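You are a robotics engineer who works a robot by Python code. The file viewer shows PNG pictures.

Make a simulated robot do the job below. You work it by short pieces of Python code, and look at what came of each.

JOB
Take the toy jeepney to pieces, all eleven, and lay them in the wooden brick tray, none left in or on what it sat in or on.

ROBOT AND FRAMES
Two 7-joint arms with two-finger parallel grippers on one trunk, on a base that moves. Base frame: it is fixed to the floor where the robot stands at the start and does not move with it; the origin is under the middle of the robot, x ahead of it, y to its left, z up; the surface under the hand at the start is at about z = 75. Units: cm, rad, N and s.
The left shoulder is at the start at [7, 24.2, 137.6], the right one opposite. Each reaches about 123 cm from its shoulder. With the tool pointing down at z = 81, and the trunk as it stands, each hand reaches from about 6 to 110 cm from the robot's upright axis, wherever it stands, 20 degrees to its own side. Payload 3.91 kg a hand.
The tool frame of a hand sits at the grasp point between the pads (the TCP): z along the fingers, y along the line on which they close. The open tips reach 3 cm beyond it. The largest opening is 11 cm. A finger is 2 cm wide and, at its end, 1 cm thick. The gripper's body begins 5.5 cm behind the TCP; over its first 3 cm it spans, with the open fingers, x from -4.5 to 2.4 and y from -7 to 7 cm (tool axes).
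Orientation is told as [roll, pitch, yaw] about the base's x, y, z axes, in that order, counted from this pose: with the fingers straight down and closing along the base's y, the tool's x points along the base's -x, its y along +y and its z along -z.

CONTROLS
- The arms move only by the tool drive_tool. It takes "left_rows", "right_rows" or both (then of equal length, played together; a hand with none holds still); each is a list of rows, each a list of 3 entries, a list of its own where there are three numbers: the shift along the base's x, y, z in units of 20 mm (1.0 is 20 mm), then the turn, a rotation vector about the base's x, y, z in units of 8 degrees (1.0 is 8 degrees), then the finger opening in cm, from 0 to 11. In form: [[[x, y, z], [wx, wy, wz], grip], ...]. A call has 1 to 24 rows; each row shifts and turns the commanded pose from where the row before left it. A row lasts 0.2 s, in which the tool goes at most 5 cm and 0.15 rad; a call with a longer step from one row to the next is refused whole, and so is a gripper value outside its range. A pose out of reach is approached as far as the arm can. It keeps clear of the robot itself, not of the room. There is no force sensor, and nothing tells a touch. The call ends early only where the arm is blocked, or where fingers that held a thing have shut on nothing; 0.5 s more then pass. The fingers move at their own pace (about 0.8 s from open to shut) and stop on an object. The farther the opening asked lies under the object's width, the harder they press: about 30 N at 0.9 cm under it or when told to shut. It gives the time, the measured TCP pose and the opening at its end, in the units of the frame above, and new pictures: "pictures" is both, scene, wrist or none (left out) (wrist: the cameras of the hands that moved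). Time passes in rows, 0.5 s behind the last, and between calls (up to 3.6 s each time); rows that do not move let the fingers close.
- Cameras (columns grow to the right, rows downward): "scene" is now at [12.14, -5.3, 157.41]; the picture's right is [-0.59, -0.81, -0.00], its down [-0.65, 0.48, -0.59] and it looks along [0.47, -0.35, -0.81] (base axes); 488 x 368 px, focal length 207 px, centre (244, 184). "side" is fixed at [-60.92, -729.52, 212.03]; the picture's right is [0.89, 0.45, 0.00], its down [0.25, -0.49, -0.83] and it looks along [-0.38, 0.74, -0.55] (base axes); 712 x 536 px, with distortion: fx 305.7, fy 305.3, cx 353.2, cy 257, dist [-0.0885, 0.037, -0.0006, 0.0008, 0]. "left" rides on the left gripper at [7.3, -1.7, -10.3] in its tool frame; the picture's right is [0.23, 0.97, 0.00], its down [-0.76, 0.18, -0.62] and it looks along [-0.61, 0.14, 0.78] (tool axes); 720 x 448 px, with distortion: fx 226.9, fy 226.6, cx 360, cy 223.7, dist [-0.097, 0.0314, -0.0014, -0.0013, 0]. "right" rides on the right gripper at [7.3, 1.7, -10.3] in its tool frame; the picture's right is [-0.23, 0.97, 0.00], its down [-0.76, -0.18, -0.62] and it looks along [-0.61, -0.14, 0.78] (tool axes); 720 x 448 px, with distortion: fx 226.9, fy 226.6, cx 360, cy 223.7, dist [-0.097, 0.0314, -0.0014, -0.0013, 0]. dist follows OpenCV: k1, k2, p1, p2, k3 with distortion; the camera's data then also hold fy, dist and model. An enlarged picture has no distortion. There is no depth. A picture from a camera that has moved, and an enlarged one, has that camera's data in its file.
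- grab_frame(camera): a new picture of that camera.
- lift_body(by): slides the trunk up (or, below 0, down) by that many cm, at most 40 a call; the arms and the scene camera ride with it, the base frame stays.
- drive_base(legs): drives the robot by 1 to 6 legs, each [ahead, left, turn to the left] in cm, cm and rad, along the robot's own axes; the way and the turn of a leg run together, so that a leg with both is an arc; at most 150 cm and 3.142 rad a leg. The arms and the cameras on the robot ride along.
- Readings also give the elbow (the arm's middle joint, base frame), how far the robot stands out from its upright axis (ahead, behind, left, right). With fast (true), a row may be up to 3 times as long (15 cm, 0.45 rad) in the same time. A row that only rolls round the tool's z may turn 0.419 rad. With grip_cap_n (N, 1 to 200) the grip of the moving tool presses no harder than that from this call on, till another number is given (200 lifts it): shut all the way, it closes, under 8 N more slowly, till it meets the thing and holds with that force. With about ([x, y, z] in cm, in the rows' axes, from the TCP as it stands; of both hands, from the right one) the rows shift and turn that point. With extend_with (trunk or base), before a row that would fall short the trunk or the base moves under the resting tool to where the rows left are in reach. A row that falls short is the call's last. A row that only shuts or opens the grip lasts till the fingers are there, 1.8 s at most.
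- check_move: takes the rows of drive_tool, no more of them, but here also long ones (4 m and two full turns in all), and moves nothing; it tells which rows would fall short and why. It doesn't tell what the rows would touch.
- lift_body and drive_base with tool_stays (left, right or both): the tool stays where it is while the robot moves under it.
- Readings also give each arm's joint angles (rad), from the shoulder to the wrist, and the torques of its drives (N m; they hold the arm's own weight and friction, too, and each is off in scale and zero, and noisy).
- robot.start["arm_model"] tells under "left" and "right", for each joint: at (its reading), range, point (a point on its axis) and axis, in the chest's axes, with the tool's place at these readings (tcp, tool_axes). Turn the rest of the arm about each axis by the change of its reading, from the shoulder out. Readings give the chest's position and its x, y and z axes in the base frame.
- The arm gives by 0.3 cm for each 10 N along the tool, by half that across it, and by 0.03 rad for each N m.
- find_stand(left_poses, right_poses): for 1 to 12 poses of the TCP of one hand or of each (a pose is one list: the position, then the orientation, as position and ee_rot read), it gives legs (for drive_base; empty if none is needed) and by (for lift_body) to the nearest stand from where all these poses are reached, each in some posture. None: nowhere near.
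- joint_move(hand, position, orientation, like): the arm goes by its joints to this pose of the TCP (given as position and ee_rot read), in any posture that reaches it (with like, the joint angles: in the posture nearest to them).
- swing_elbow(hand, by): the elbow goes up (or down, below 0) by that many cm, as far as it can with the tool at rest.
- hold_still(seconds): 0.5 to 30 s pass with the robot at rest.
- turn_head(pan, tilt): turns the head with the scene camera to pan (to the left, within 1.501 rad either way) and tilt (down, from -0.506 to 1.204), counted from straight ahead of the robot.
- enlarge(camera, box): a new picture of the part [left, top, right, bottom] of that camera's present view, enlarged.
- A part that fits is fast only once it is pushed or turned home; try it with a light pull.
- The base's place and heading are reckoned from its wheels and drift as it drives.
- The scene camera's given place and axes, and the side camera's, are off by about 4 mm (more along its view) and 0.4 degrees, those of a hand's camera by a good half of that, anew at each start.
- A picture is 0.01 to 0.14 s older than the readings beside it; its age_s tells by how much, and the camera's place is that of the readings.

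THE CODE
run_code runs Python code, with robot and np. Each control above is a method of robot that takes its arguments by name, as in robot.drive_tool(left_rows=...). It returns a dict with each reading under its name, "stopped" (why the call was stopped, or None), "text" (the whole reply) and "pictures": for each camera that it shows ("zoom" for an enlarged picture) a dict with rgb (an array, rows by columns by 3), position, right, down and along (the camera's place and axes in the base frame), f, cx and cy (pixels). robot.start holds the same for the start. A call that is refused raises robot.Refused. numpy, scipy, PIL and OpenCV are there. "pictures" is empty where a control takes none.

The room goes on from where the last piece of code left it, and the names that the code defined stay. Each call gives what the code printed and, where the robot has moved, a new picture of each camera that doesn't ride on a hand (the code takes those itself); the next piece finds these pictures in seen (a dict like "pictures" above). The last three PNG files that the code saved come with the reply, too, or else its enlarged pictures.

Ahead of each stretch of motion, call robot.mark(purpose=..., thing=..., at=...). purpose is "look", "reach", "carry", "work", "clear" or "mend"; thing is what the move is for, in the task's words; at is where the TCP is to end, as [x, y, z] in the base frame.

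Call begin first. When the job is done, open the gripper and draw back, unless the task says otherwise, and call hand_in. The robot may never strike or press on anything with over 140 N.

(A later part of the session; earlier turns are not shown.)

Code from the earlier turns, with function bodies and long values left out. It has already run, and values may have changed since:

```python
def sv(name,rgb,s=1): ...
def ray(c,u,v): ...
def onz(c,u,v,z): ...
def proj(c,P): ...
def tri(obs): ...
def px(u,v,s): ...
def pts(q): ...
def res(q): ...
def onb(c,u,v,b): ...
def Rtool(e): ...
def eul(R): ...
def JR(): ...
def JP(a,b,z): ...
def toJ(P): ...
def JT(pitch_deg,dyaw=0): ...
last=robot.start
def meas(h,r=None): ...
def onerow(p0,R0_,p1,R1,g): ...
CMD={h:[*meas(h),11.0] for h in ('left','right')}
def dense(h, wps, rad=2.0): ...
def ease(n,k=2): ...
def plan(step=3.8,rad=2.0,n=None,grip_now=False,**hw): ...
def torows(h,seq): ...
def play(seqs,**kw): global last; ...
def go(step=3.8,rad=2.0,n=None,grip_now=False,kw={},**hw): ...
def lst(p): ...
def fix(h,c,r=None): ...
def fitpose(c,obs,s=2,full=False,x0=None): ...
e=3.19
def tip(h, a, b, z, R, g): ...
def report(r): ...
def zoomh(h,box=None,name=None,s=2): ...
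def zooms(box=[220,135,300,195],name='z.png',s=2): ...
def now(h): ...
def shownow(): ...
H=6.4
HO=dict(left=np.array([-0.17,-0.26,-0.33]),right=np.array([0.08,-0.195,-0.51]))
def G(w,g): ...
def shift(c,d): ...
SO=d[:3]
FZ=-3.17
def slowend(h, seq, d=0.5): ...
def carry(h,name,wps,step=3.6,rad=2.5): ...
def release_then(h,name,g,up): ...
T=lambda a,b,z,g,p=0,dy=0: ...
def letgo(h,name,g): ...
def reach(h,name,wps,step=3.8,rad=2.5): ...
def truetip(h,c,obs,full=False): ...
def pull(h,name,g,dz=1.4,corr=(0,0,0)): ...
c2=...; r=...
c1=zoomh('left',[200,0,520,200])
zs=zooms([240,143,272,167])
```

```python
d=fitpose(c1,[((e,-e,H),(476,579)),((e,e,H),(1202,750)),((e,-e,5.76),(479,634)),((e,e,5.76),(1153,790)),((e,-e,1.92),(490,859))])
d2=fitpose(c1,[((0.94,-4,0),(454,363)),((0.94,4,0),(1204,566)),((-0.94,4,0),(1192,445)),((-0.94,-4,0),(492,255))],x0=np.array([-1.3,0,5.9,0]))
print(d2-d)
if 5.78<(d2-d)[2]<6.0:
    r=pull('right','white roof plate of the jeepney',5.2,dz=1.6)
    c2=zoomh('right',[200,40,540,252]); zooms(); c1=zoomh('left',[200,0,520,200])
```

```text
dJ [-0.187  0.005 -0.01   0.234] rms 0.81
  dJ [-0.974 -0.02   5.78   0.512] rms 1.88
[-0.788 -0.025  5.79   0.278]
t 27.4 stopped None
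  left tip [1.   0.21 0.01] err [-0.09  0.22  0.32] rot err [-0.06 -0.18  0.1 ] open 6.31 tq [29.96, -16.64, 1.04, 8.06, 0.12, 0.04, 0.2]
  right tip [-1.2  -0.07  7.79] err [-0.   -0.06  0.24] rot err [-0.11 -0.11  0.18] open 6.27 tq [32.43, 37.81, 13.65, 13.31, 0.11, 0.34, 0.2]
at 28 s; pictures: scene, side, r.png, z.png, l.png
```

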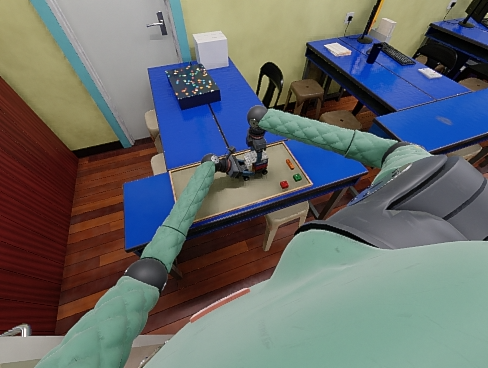

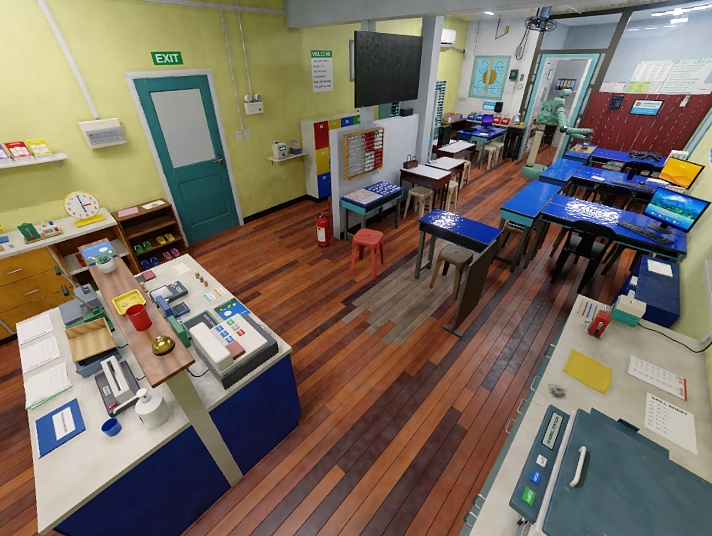

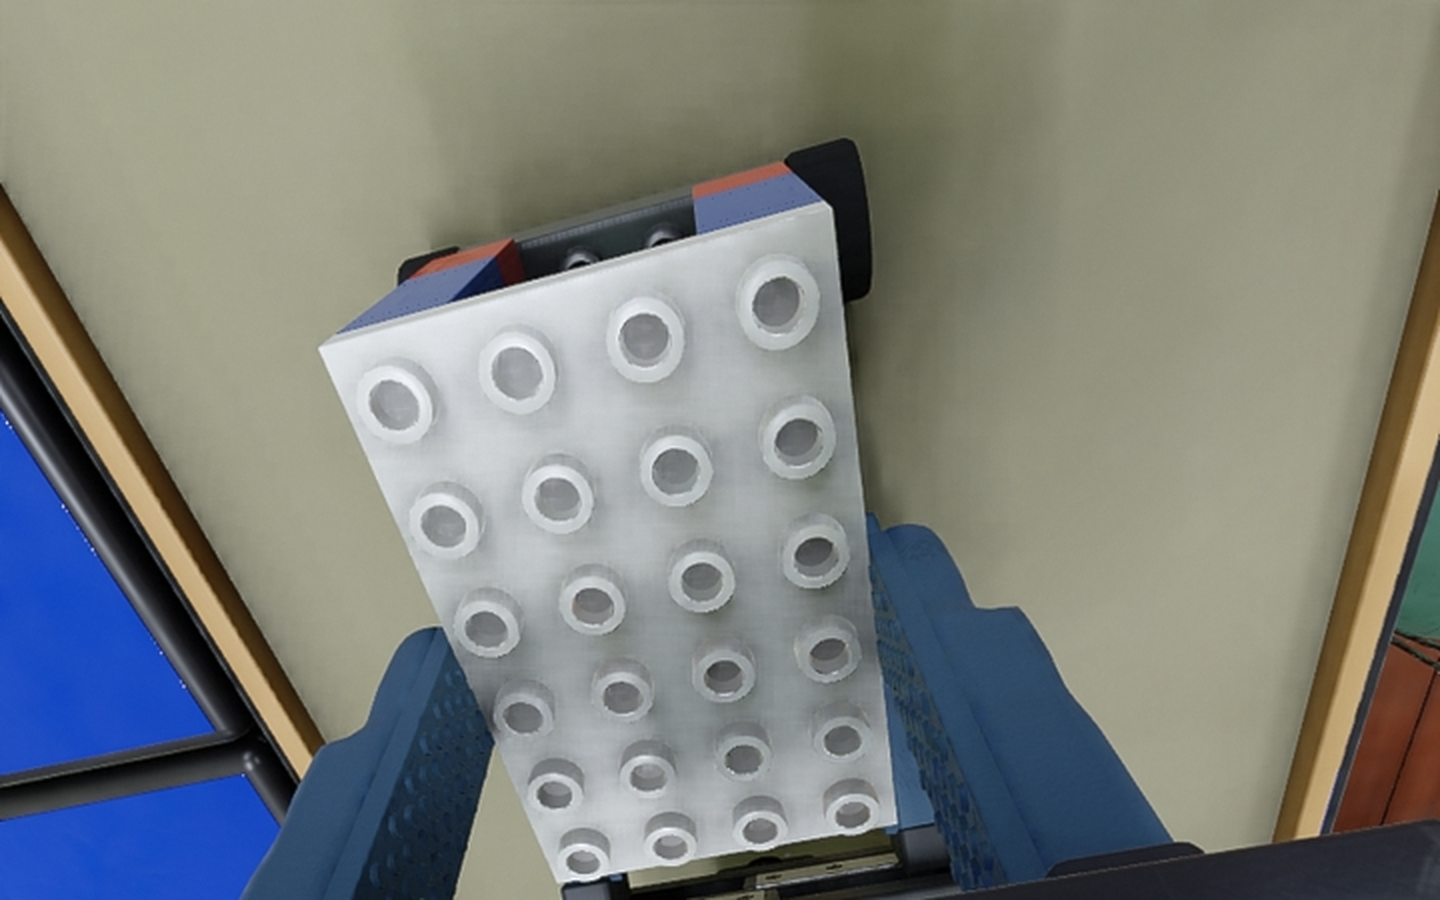

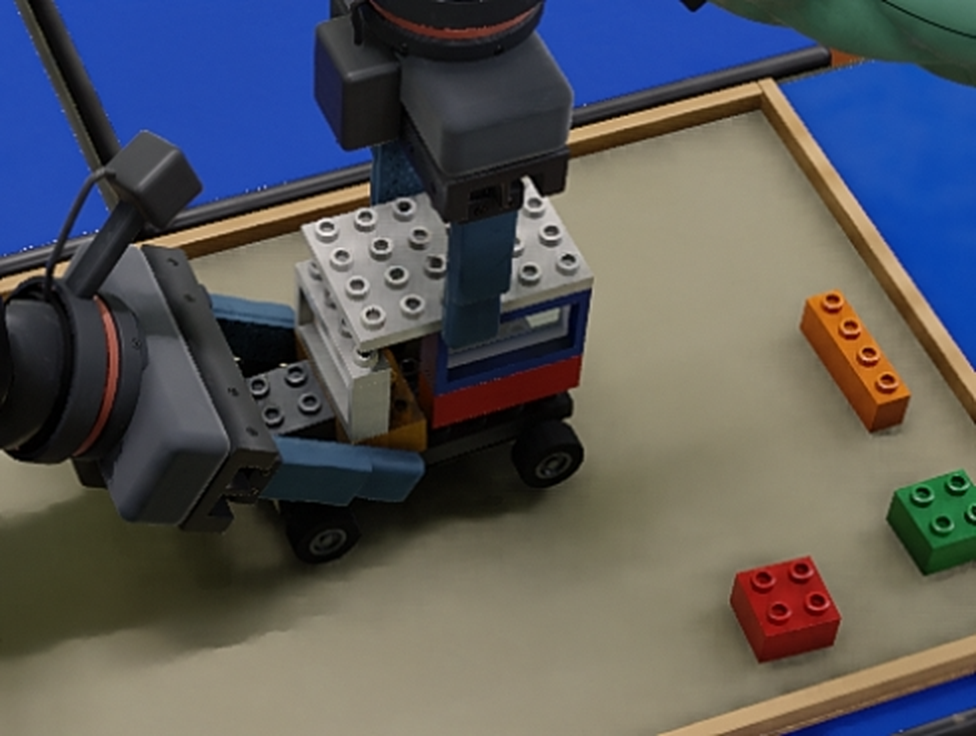

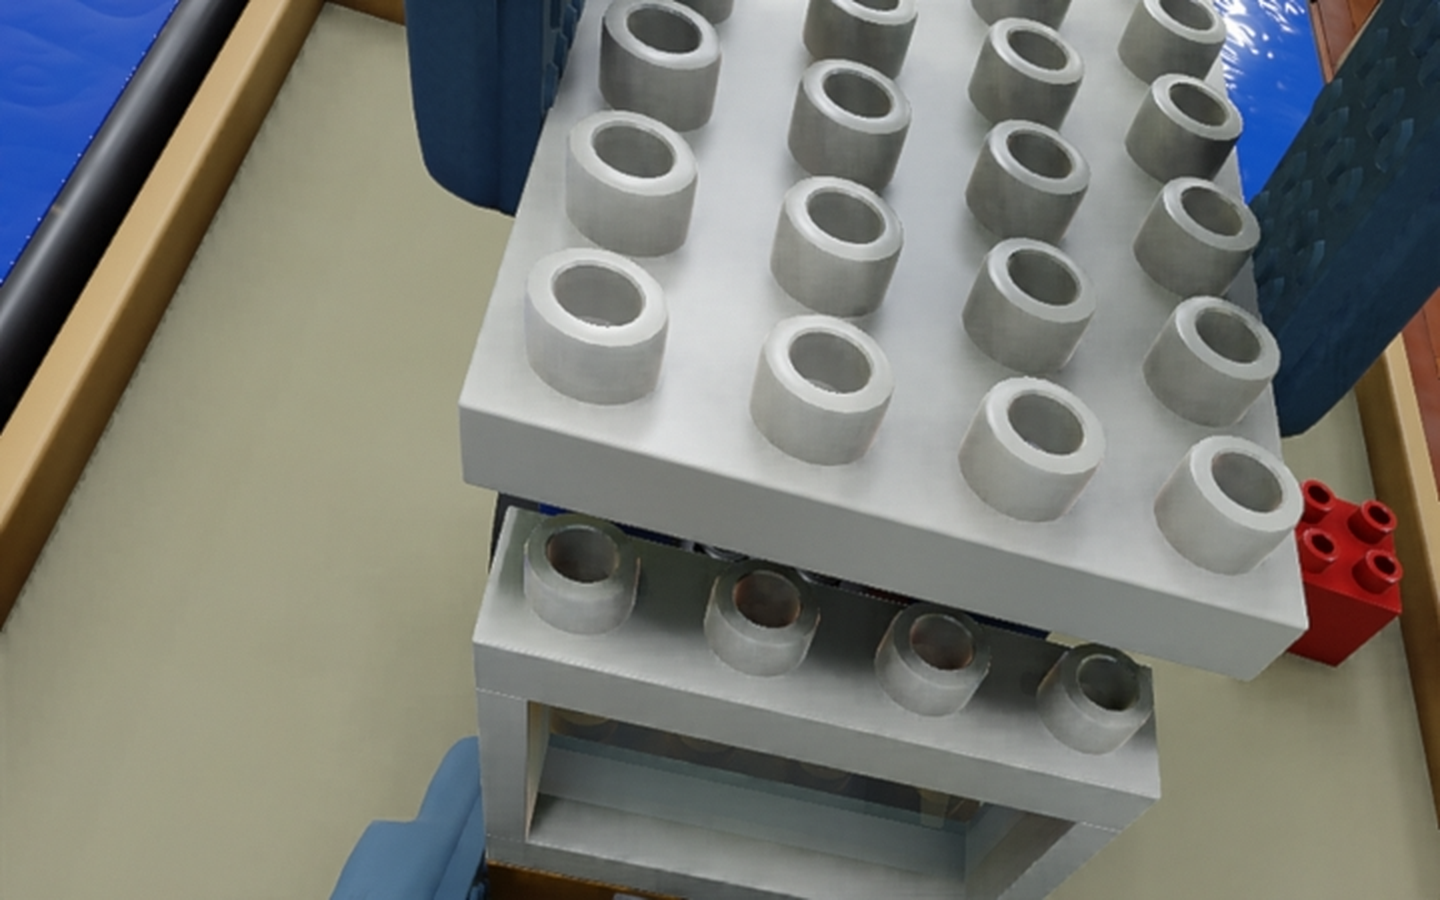

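```python
zsf=shift(zs,SO)
def onJ(c,uv,k,val,s=2):
    o,d=ray(c,*px(*uv,s)); o=toJ(o); d=JR().T@d; return o+d*(val-o[k])/d[k]
print('box low corner',onJ(zsf,(240,208),0,3.3),onJ(zsf,(170,75),0,3.3))
print('body low corner',onJ(zsf,(492,390),1,6.0),onJ(zsf,(497,280),1,6.0),onJ(zsf,(790,308),1,6.0),onJ(zsf,(490,170),1,6.0))
TL=lambda a,b,z,g,p=66,dy=0: tip('left',a,b,z,JT(p,dy),g)
A0=np.array([16,7,0.5])
def TA(a,b,z): return T(a-1.2,b,z+5.95,5.2)
sq=plan(step=3.2,rad=2.5,left=[TL(7.5,0,3.6,8,60),TL(13,5,4,4,63),TL(A0[0]+2.5,A0[1]+2.4,A0[2]+1.8,3.2)],right=[TA(-0.8,1,2.8),TA(-0.8,8.8,2.8),TA(10,8.8,2.5),TA(*A0)])
print(len(sq['left']))
for l,r_ in zip(sq['left'],sq['right']): print((toJ(l[0]+3*l[1][:,2])-HO['left']).round(1),round(l[2],1),(toJ(r_[0]+3*r_[1][:,2])-HO['right']-[-1.2,0,5.95]).round(1))
print(robot.check_move(left_rows=torows('left',sq['left']),right_rows=torows('right',sq['right']))['text'])
print(robot.check_move(left_rows=torows('left',[TL(7.5,0,3.6,8,60),TL(15,9.4,0.8,3),TL(16,9.4,-2.3,3),TL(16,4.6,-2.3,3),TL(26,9.4,-2.3,3),TL(26,4.6,-2.3,3)]))['text'])
print(last['text'])
ZS=robot.enlarge(camera='side', box=[560,120,612,160])['pictures']['zoom']; sv('zs.png',ZS['rgb'],1.5)
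```

```text
box low corner [ 3.3    1.305 14.568] [ 3.3   -1.504 14.646]
body low corner [ 1.366  6.    14.728] [ 1.403  6.    16.89 ] [-3.169  6.    14.712] [ 1.615  6.    19.029]
11
[ 1.8 -0.   0.1] 5.5 [-0.4  0.6  2.3]
[ 3.2 -0.   1. ] 6.1 [-0.7  2.3  2.7]
[5.3 0.  2.3] 7.1 [-0.8  5.2  2.8]
[7.4 0.4 3.3] 8.0 [-0.4  7.8  2.8]
[9.3 1.6 3.7] 6.7 [1.6 8.8 2.7]
[11.1  3.3  3.9] 5.4 [4.6 8.8 2.6]
[12.9  4.9  3.8] 4.1 [7.6 8.8 2.6]
[14.8  6.4  3.4] 3.7 [10.5  8.5  2.2]
[16.6  7.9  2.9] 3.5 [13.3  7.8  1.4]
[17.9  8.9  2.5] 3.3 [15.1  7.3  0.8]
[18.5  9.4  2.3] 3.2 [16.   7.   0.5]
every row is in reach
every row is in reach
time: 27.4
left_position: [64.67, -45.27, 79.99]
left_ee_rot: [-0.002, 1.044, 1.296]
left_opening: 6.31
left_joint angles: [0.579, -0.209, -0.963, 1.033, 1.314, -1.0, 1.899]
left_joint torques: [29.96, -16.64, 1.04, 8.06, 0.12, 0.04, 0.2]
left_elbow: [37.14, 9.74, 95.27]
right_position: [63.64, -49.7, 89.08]
right_ee_rot: [-0.002, -0.002, 1.299]
right_opening: 6.27
right_joint angles: [0.25, 1.044, -0.463, 1.878, 1.026, -1.566, -0.803]
right_joint torques: [32.43, 37.81, 13.65, 13.31, 0.11, 0.34, 0.2]
right_elbow: [17.16, -70.04, 110.75]
right joints allow a turn about the tool's z of: [4.189, -2.269]
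trunk travel left (down, up): [-82.1, 11.9]
robot x, y, heading: [-0.01, -0.07, 0.002]
stands out: [76.1, 27.0, 31.6, 80.6]
chest position: [0.87, -0.84, 137.67]
chest axes: [[1.0, 0.0001, -0.0071], [-0.0001, 1.0, 0.0055], [0.0071, -0.0055, 1.0]]
head pan, tilt: [-0.634, 0.934]
at 28 s; pictures: scene, side, zs.png
```

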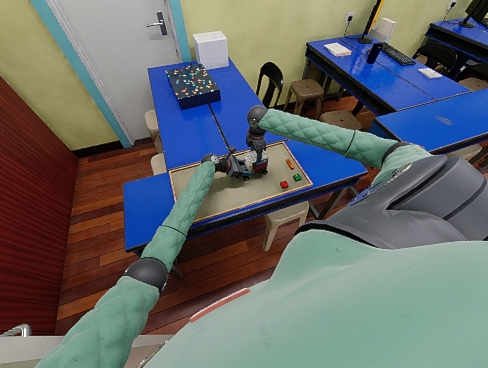

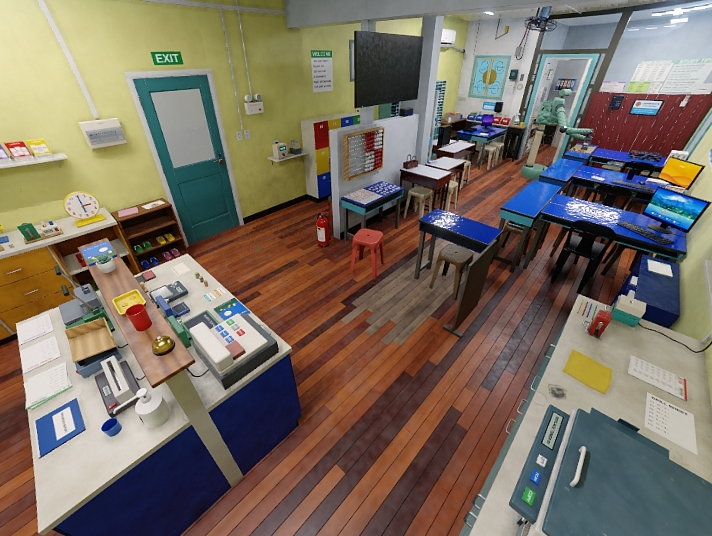

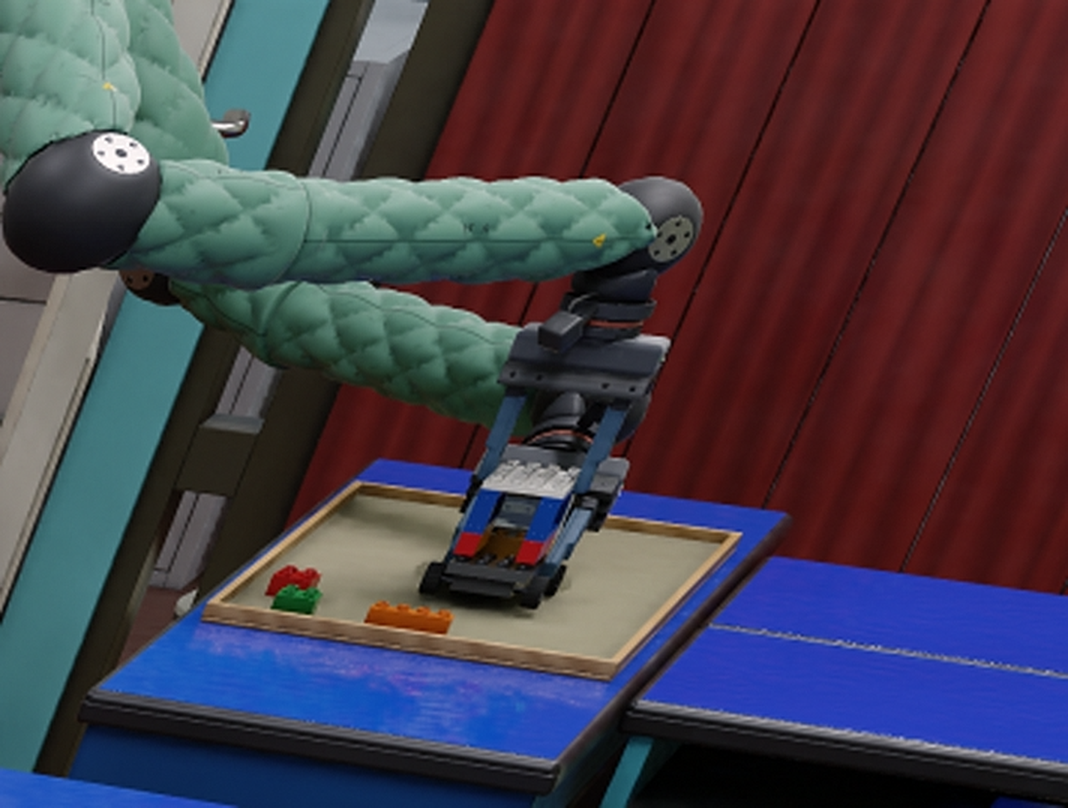

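```python
letgo('left','chassis of the jeepney',8)
sq=plan(step=3.0,rad=2.5,left=[TL(7.5,0,4.2,8,60),TL(13,4.5,4.5,4,63),TL(A0[0]+2.2,A0[1]+2.4,A0[2]+1.6,3.2)],right=[TA(-0.8,1,2.8),TA(-0.8,8.8,2.8),TA(10,8.8,2.5),TA(*A0)])
robot.mark(purpose='carry',thing='jeepney roof with its windows and red bricks; left hand to the near red brick',at=lst(sq['right'][-1][0]))
r=play(sq)
zooms([200,140,280,200]); c1=zoomh('left',[220,60,520,248]); c2=zoomh('right',[200,40,540,252])
```

```text
t 28.2 stopped None
  left tip [ 1.01  0.23 -0.37] err [-0.08  0.23 -0.06] rot err [ 0.   -0.3   0.06] open 8.06 tq [33.64, -18.2, 4.91, 11.33, 0.9, 1.24, 0.36]
  right tip [-1.43 -0.02  7.61] err [-0.24 -0.02  0.06] rot err [ 0.06 -0.17  0.06] open 6.27 tq [31.8, 38.1, 14.12, 13.44, -0.12, 0.46, 0.31]
t 30.2 stopped stopped in row 8 (left hand): the arm was blocked; the commanded pose is now the measured one
  left tip [11.79  4.    4.65] err [-6.49 -5.38  2.73] rot err [ 0.04 -3.72  0.35] open 3.71 tq [36.5, -5.85, 7.53, 11.2, 0.86, 1.07, 0.45]
  right tip [5.07 9.33 8.6 ] err [-9.74  2.33  2.15] rot err [-0.11 -0.11  0.18] open 6.27 tq [28.86, 33.94, 12.02, 13.13, -0.05, 0.46, 0.24]
time: 30.2
left_position: [63.96, -33.79, 84.52]
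left_ee_rot: [0.001, 1.087, 1.303]
left_opening: 3.71
left_joint angles: [0.517, -0.003, -0.918, 1.36, 1.351, -1.084, 1.995]
left_joint torques: [36.5, -5.85, 7.53, 11.2, 0.86, 1.07, 0.45]
left_elbow: [35.66, 21.34, 91.59]
right_position: [56.3, -41.12, 89.89]
right_ee_rot: [-0.002, -0.002, 1.299]
right_opening: 6.27
right_joint angles: [0.176, 1.049, -0.494, 2.1, 0.977, -1.599, -0.602]
right_joint torques: [28.86, 33.94, 12.02, 13.13, -0.05, 0.46, 0.24]
right_elbow: [15.2, -69.96, 110.12]
left joints allow a turn about the tool's z of: [4.887, -1.047]
right joints allow a turn about the tool's z of: [4.014, -2.443]
trunk travel left (down, up): [-82.1, 11.9]
robot x, y, heading: [-0.01, -0.06, 0.003]
stands out: [75.6, 27.0, 31.6, 80.9]
chest position: [0.91, -0.78, 137.44]
chest axes: [[1.0, 0.0012, -0.0066], [-0.0011, 1.0, 0.0063], [0.0066, -0.0063, 1.0]]
head pan, tilt: [-0.634, 0.934]
stopped in row 8 (left hand): the arm was blocked; the commanded pose is now the measured one
at 30 s; pictures: scene, side, z.png, l.png, r.png
```

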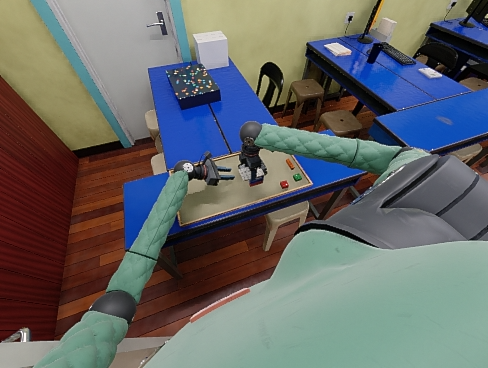

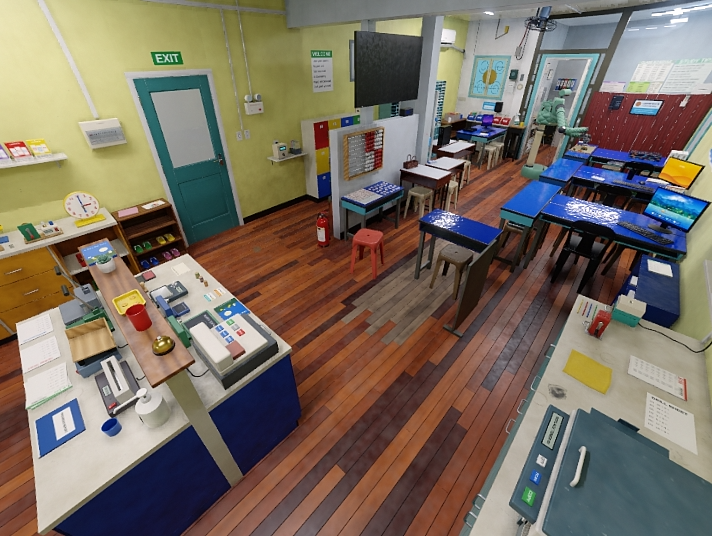

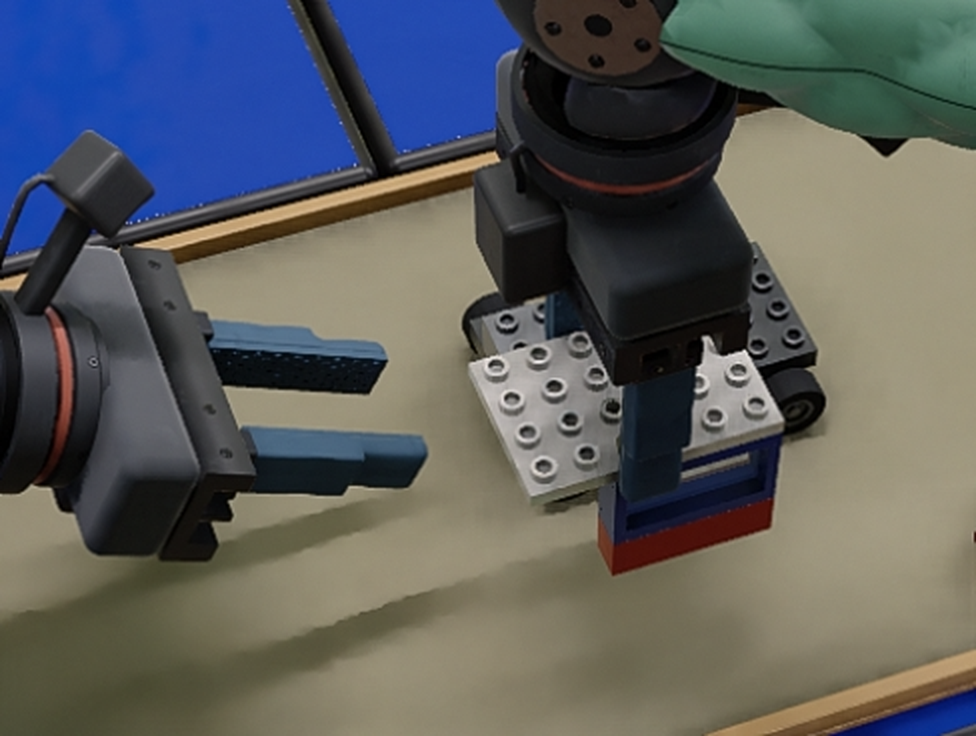

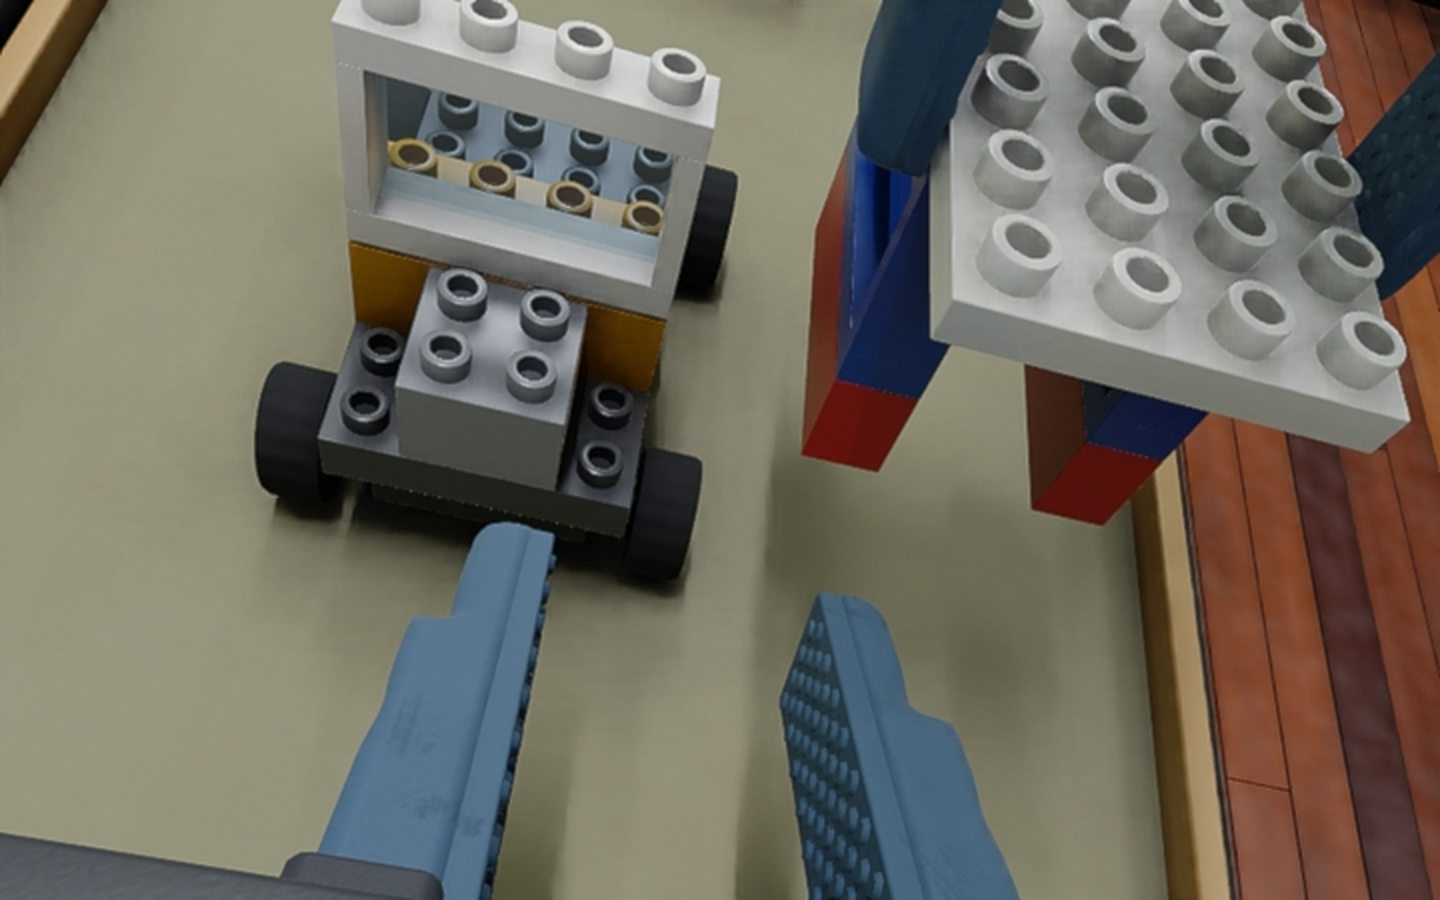

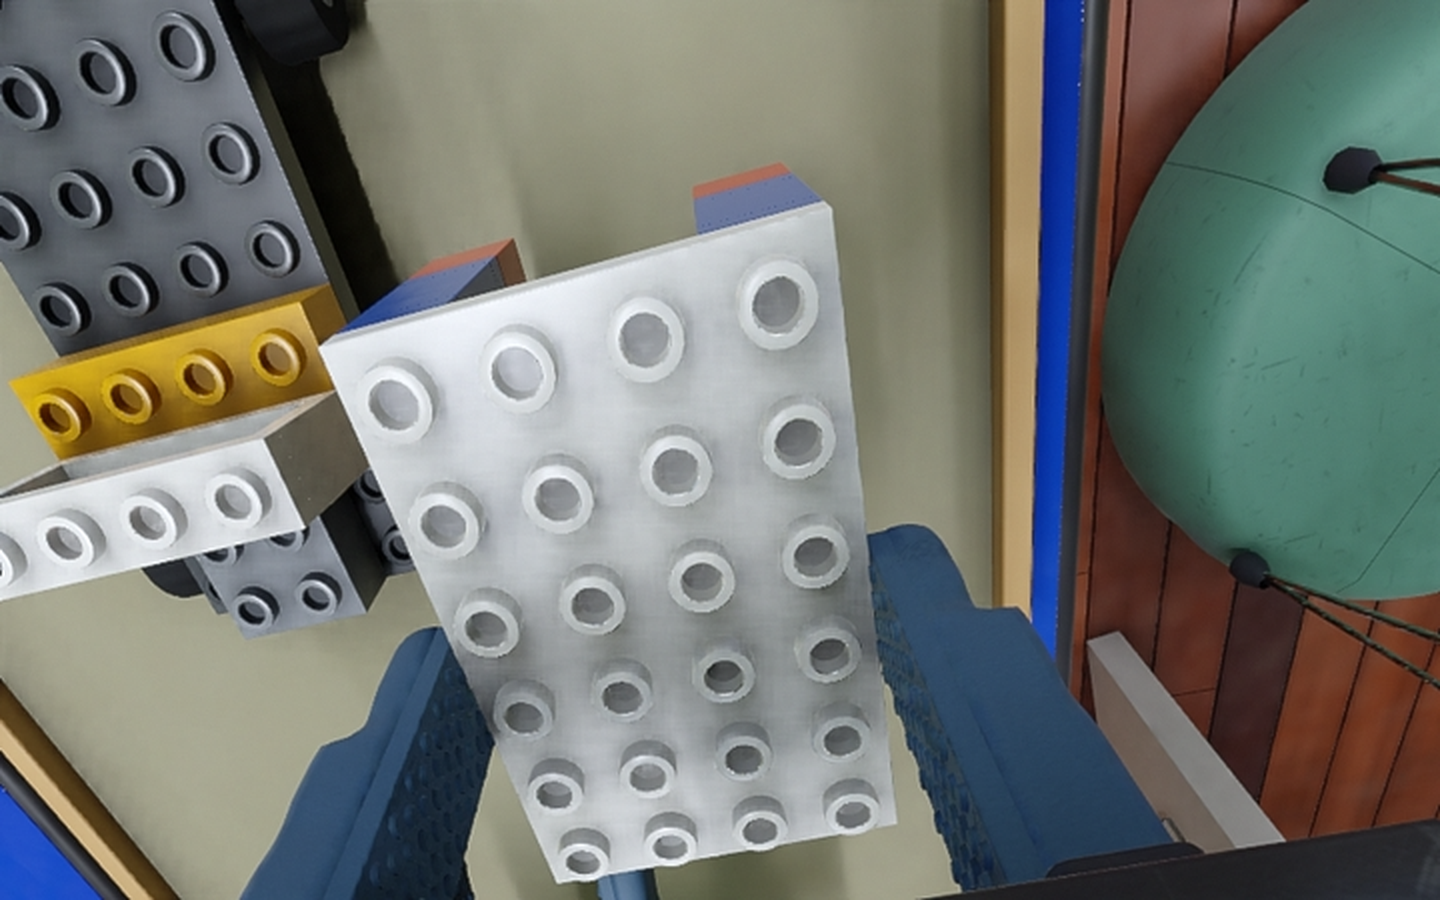

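```python
for h in ('left','right'): CMD[h]=[*meas(h),CMD[h][2]]
zb=zooms([0,230,184,368],'z.png',2)
ZS=robot.enlarge(camera='side', box=[520,70,620,170])['pictures']['zoom']; sv('zs.png',ZS['rgb'],2)
c3=zoomh('right',[480,130,720,400])
```

```text
at 30 s; pictures: z.png, zs.png, r.png
```

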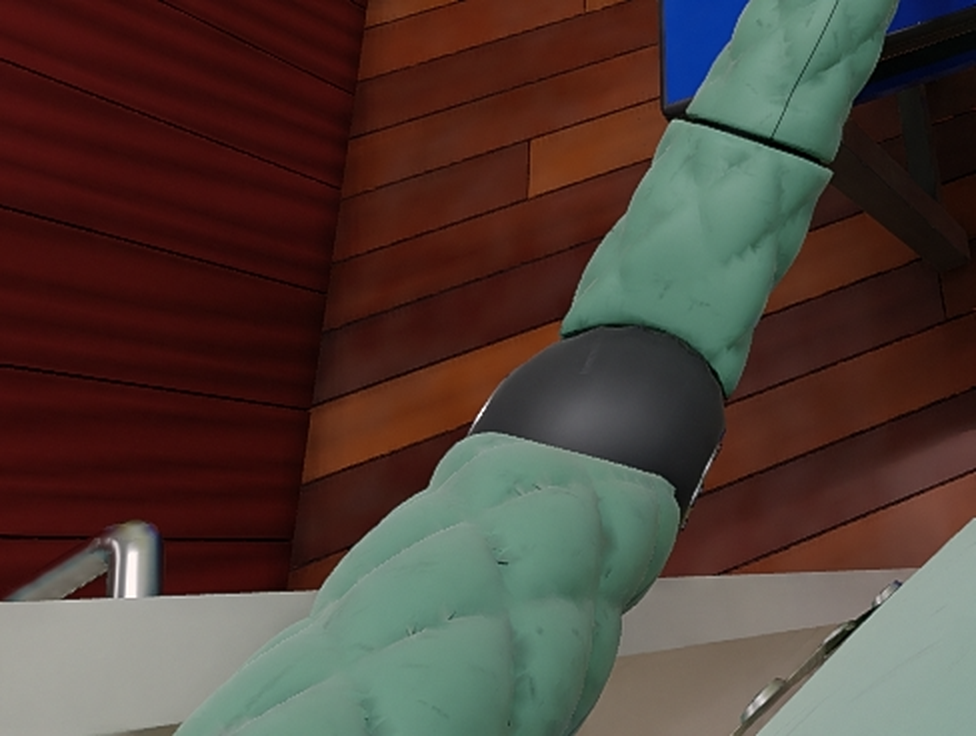

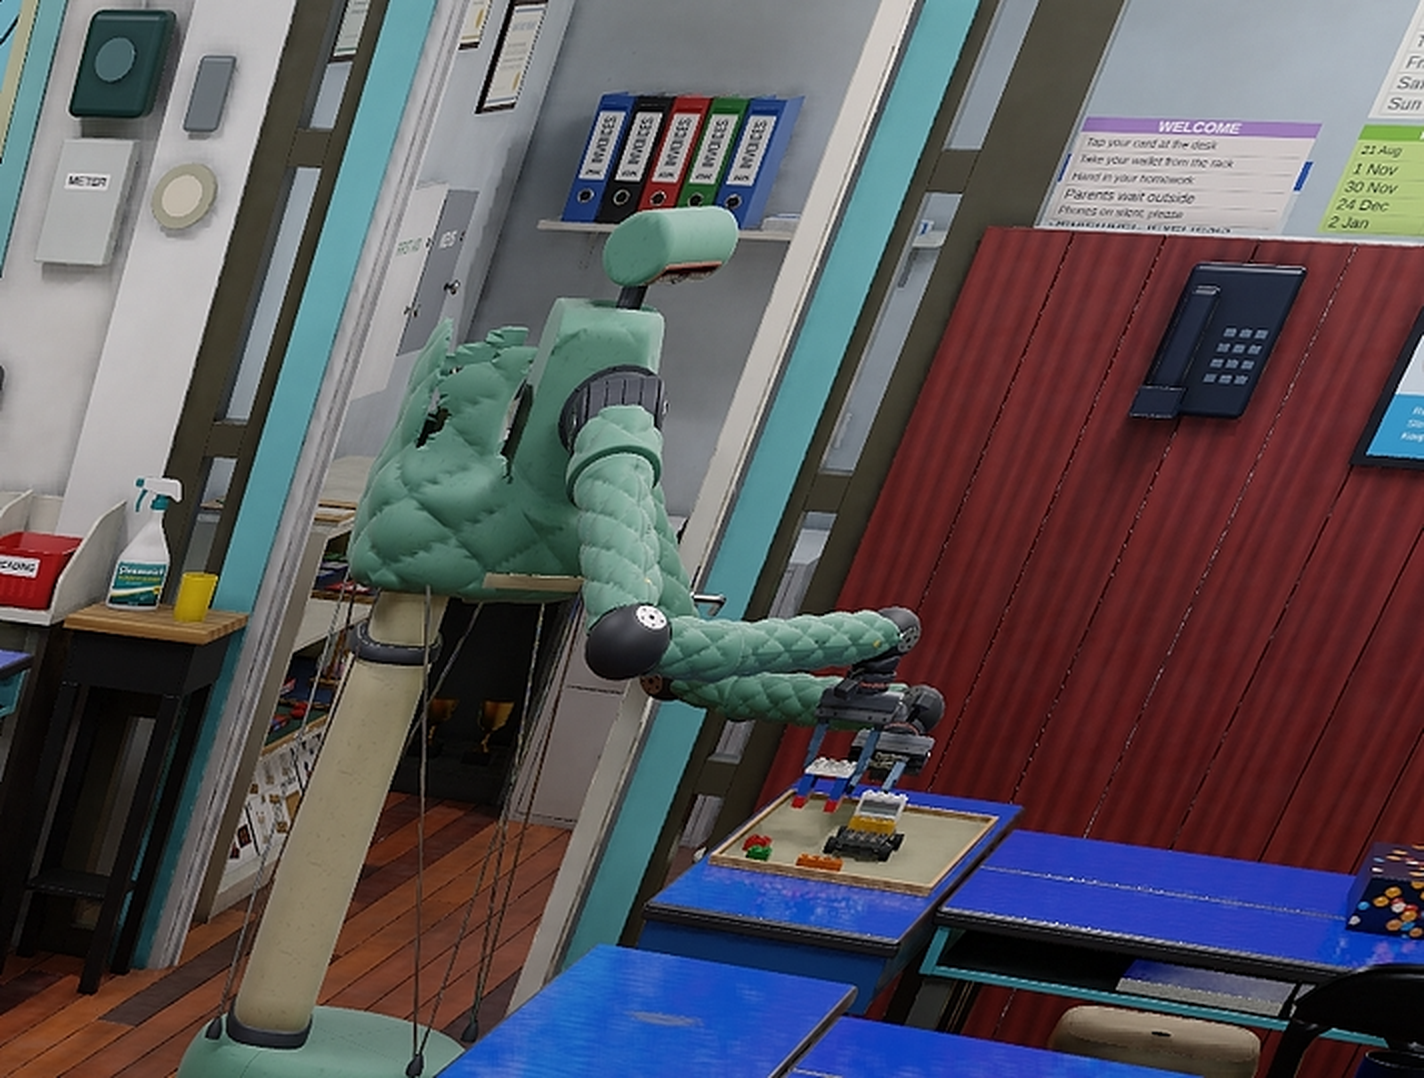

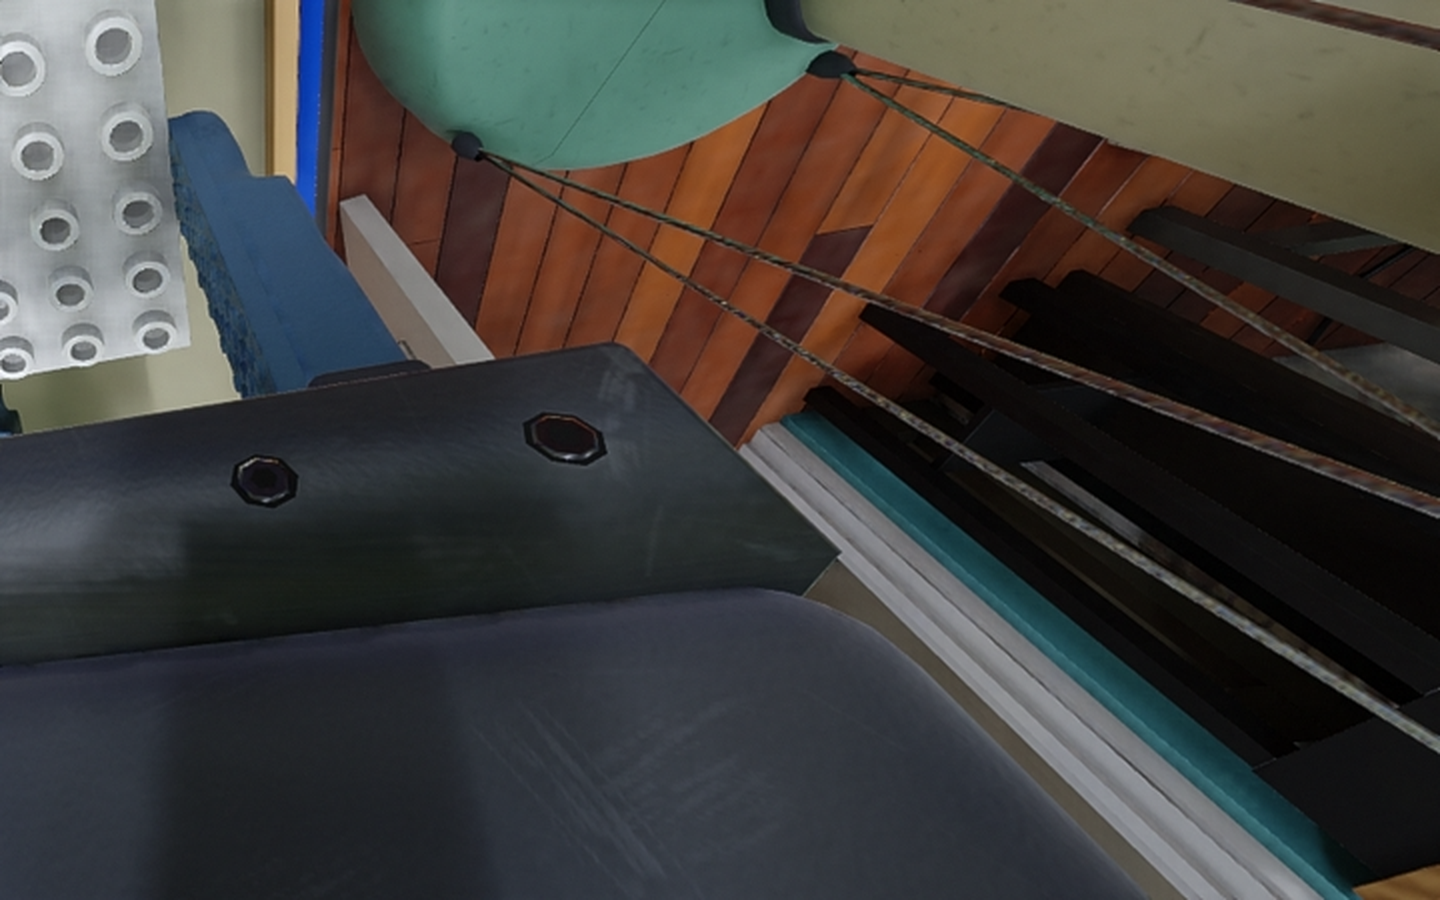

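```python
print('door edge bottom',onz(c3,*px(342,203,2),1),onz(c3,*px(364,195,2),1))
for uv in ((100,597),(700,575),(100,725),(700,648)):
    o,d=ray(zb,*px(*uv,2)); print(uv,'bearing',np.degrees(np.arctan2(d[1],d[0])),'at y=31',o+d*(31-o[1])/d[1])
S0=robot.start['pictures']['scene']; S1=robot.grab_frame(camera='scene')['pictures']['scene']
sv('cmp.png',np.vstack([S0['rgb'][300:,:200],S1['rgb'][300:,:200]]),5)
R1=fix('right',robot.grab_frame(camera='right')['pictures']['right']); sv('r.png',R1['rgb'],2)
zf=zooms([230,150,420,293],'z.png',2)
```

```text
door edge bottom [34.395 27.031  1.   ] [31.005 27.239  1.   ]
(100, 597) bearing 55.31720715561817 at y=31 [ 37.167  31.    106.546]
(700, 575) bearing 55.23071881219127 at y=31 [37.248 31.    56.153]
(100, 725) bearing 60.25181874759236 at y=31 [ 32.788  31.    106.922]
(700, 648) bearing 60.8726312059105 at y=31 [32.269 31.    59.941]
at 30 s; pictures: cmp.png, r.png, z.png
```

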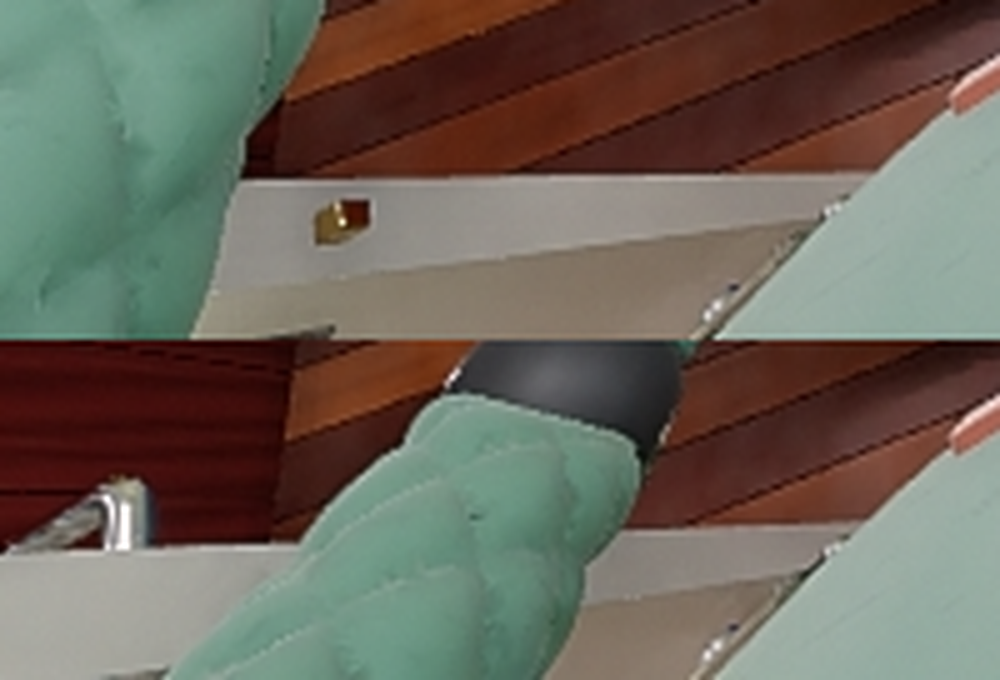

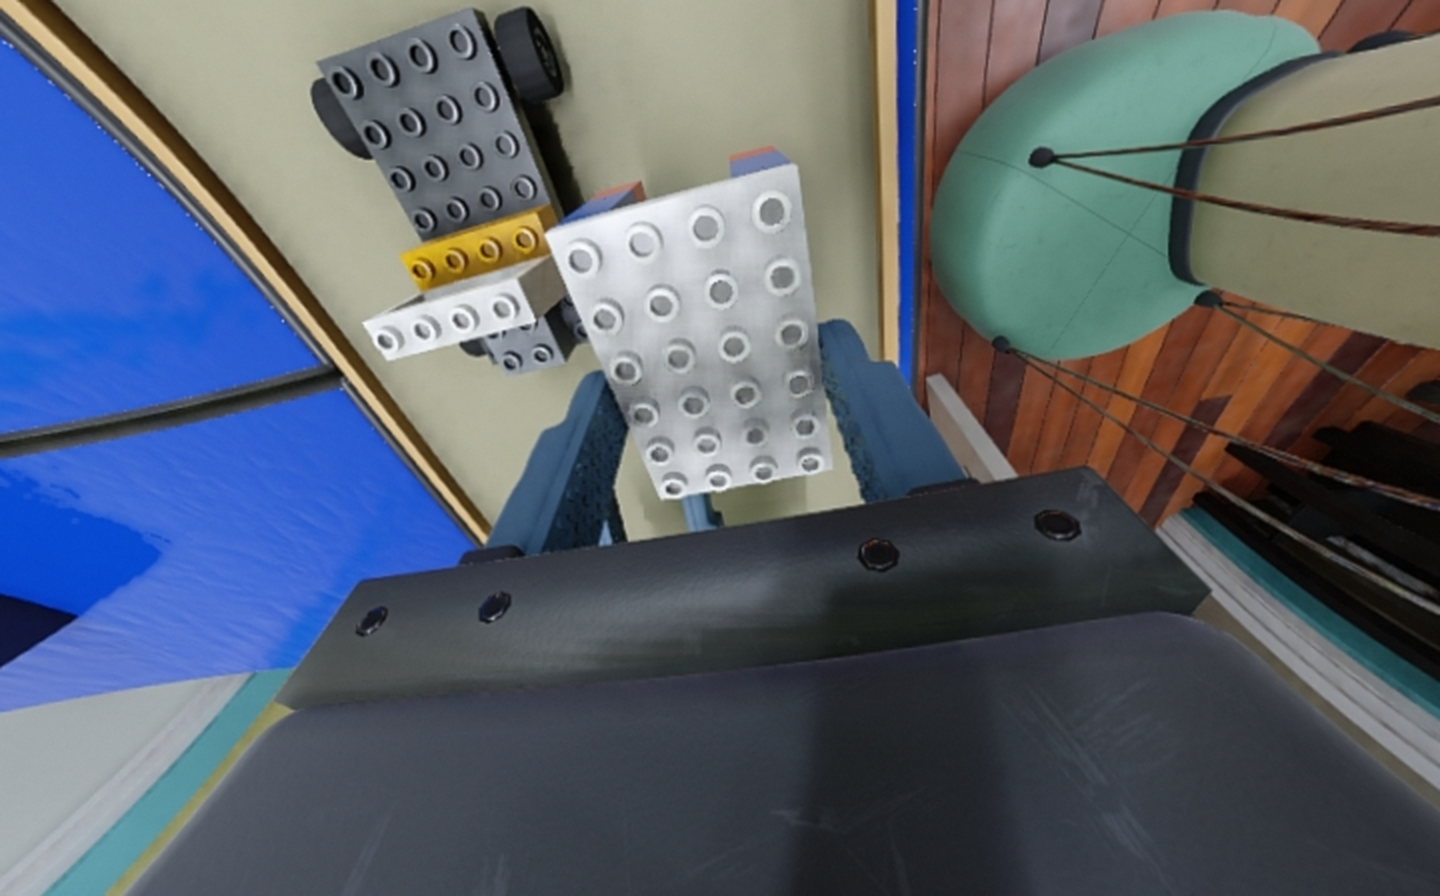

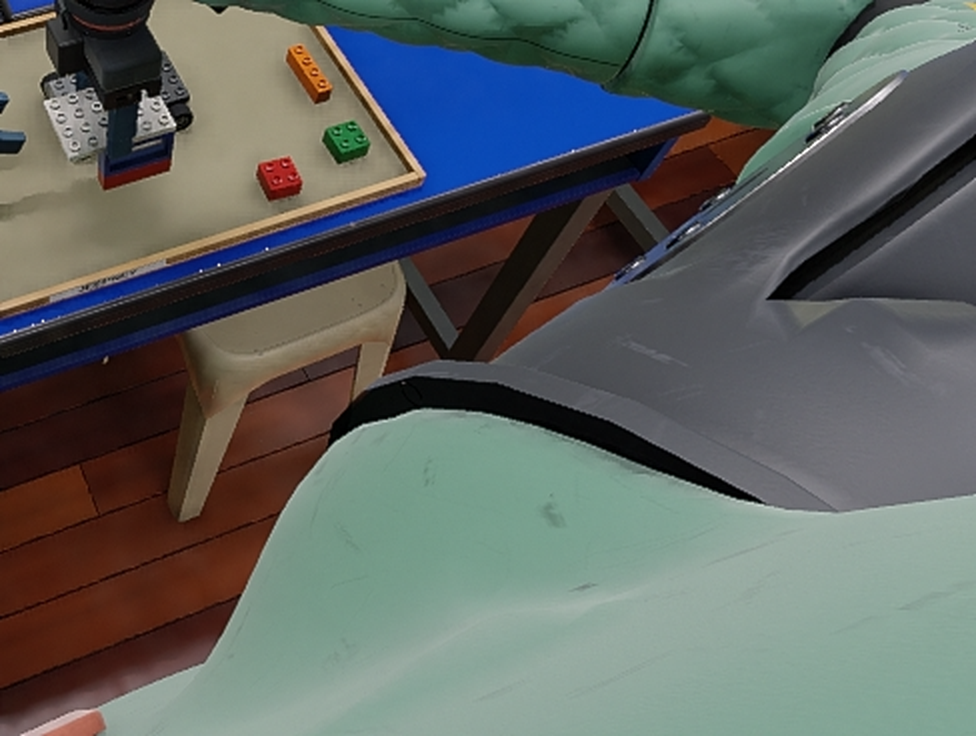

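```python
for c,uv in ((S0,(48,336)),(S0,(160,334.5)),(S1,(48,340.5)),(S1,(160,336.5))):
    o,d=ray(c,*uv); print(o+d*(27-o[1])/d[1])
print('stool leg',onz(zf,*px(185,520,2),0))
robot.mark(purpose='mend',thing='step away from the open door that blocked the left elbow',at=lst(CMD['left'][0]))
r=robot.drive_base(legs=[[-7,-30,0]],tool_stays='both'); last=r
print(r['text']); report(r)
c1=zoomh('left',[220,60,520,248]); c2=zoomh('right',[140,0,560,262])
```

```text
[ 35.447  27.    105.295]
[35.553 27.    36.063]
[ 34.441  27.    105.5  ]
[34.543 27.    37.363]
stool leg [ 43.424 -48.901   0.   ]
time: 37.0
left_position: [63.89, -35.48, 84.46]
left_ee_rot: [0.005, 1.09, 1.297]
left_opening: 3.71
left_joint angles: [0.478, 0.347, -0.716, 1.491, 1.599, -1.293, 1.812]
left_joint torques: [36.73, 8.04, 10.14, 8.45, 1.08, 0.63, 0.16]
left_elbow: [26.42, 9.0, 92.92]
right_position: [56.04, -42.9, 89.87]
right_ee_rot: [-0.003, 0.001, 1.294]
right_opening: 6.27
right_joint angles: [0.492, 0.518, -0.801, 1.976, 0.737, -1.887, -0.356]
right_joint torques: [43.38, 11.76, 9.62, 16.9, 0.04, 0.37, 0.19]
right_elbow: [24.49, -80.03, 96.47]
trunk travel left (down, up): [-82.2, 11.8]
robot x, y, heading: [-7.13, -31.06, -0.0]
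stands out: [82.0, 27.0, 50.1, 58.3]
chest position: [-6.12, -31.43, 137.64]
chest axes: [[1.0, -0.0044, -0.008], [0.0044, 1.0, 0.0009], [0.008, -0.001, 1.0]]
head pan, tilt: [-0.634, 0.934]
t 37.0 stopped None
  left tip [10.14  3.64  4.6 ] err [-1.65 -0.39 -0.06] rot err [ 0.11  0.17 -0.55] open 3.71 tq [36.73, 8.04, 10.14, 8.45, 1.08, 0.63, 0.16]
  right tip [3.28 9.09 8.58] err [-1.78 -0.23 -0.02] rot err [-0.06  0.17 -0.29] open 6.27 tq [43.38, 11.76, 9.62, 16.9, 0.04, 0.37, 0.19]
at 37 s; pictures: scene, side, l.png, r.png
```

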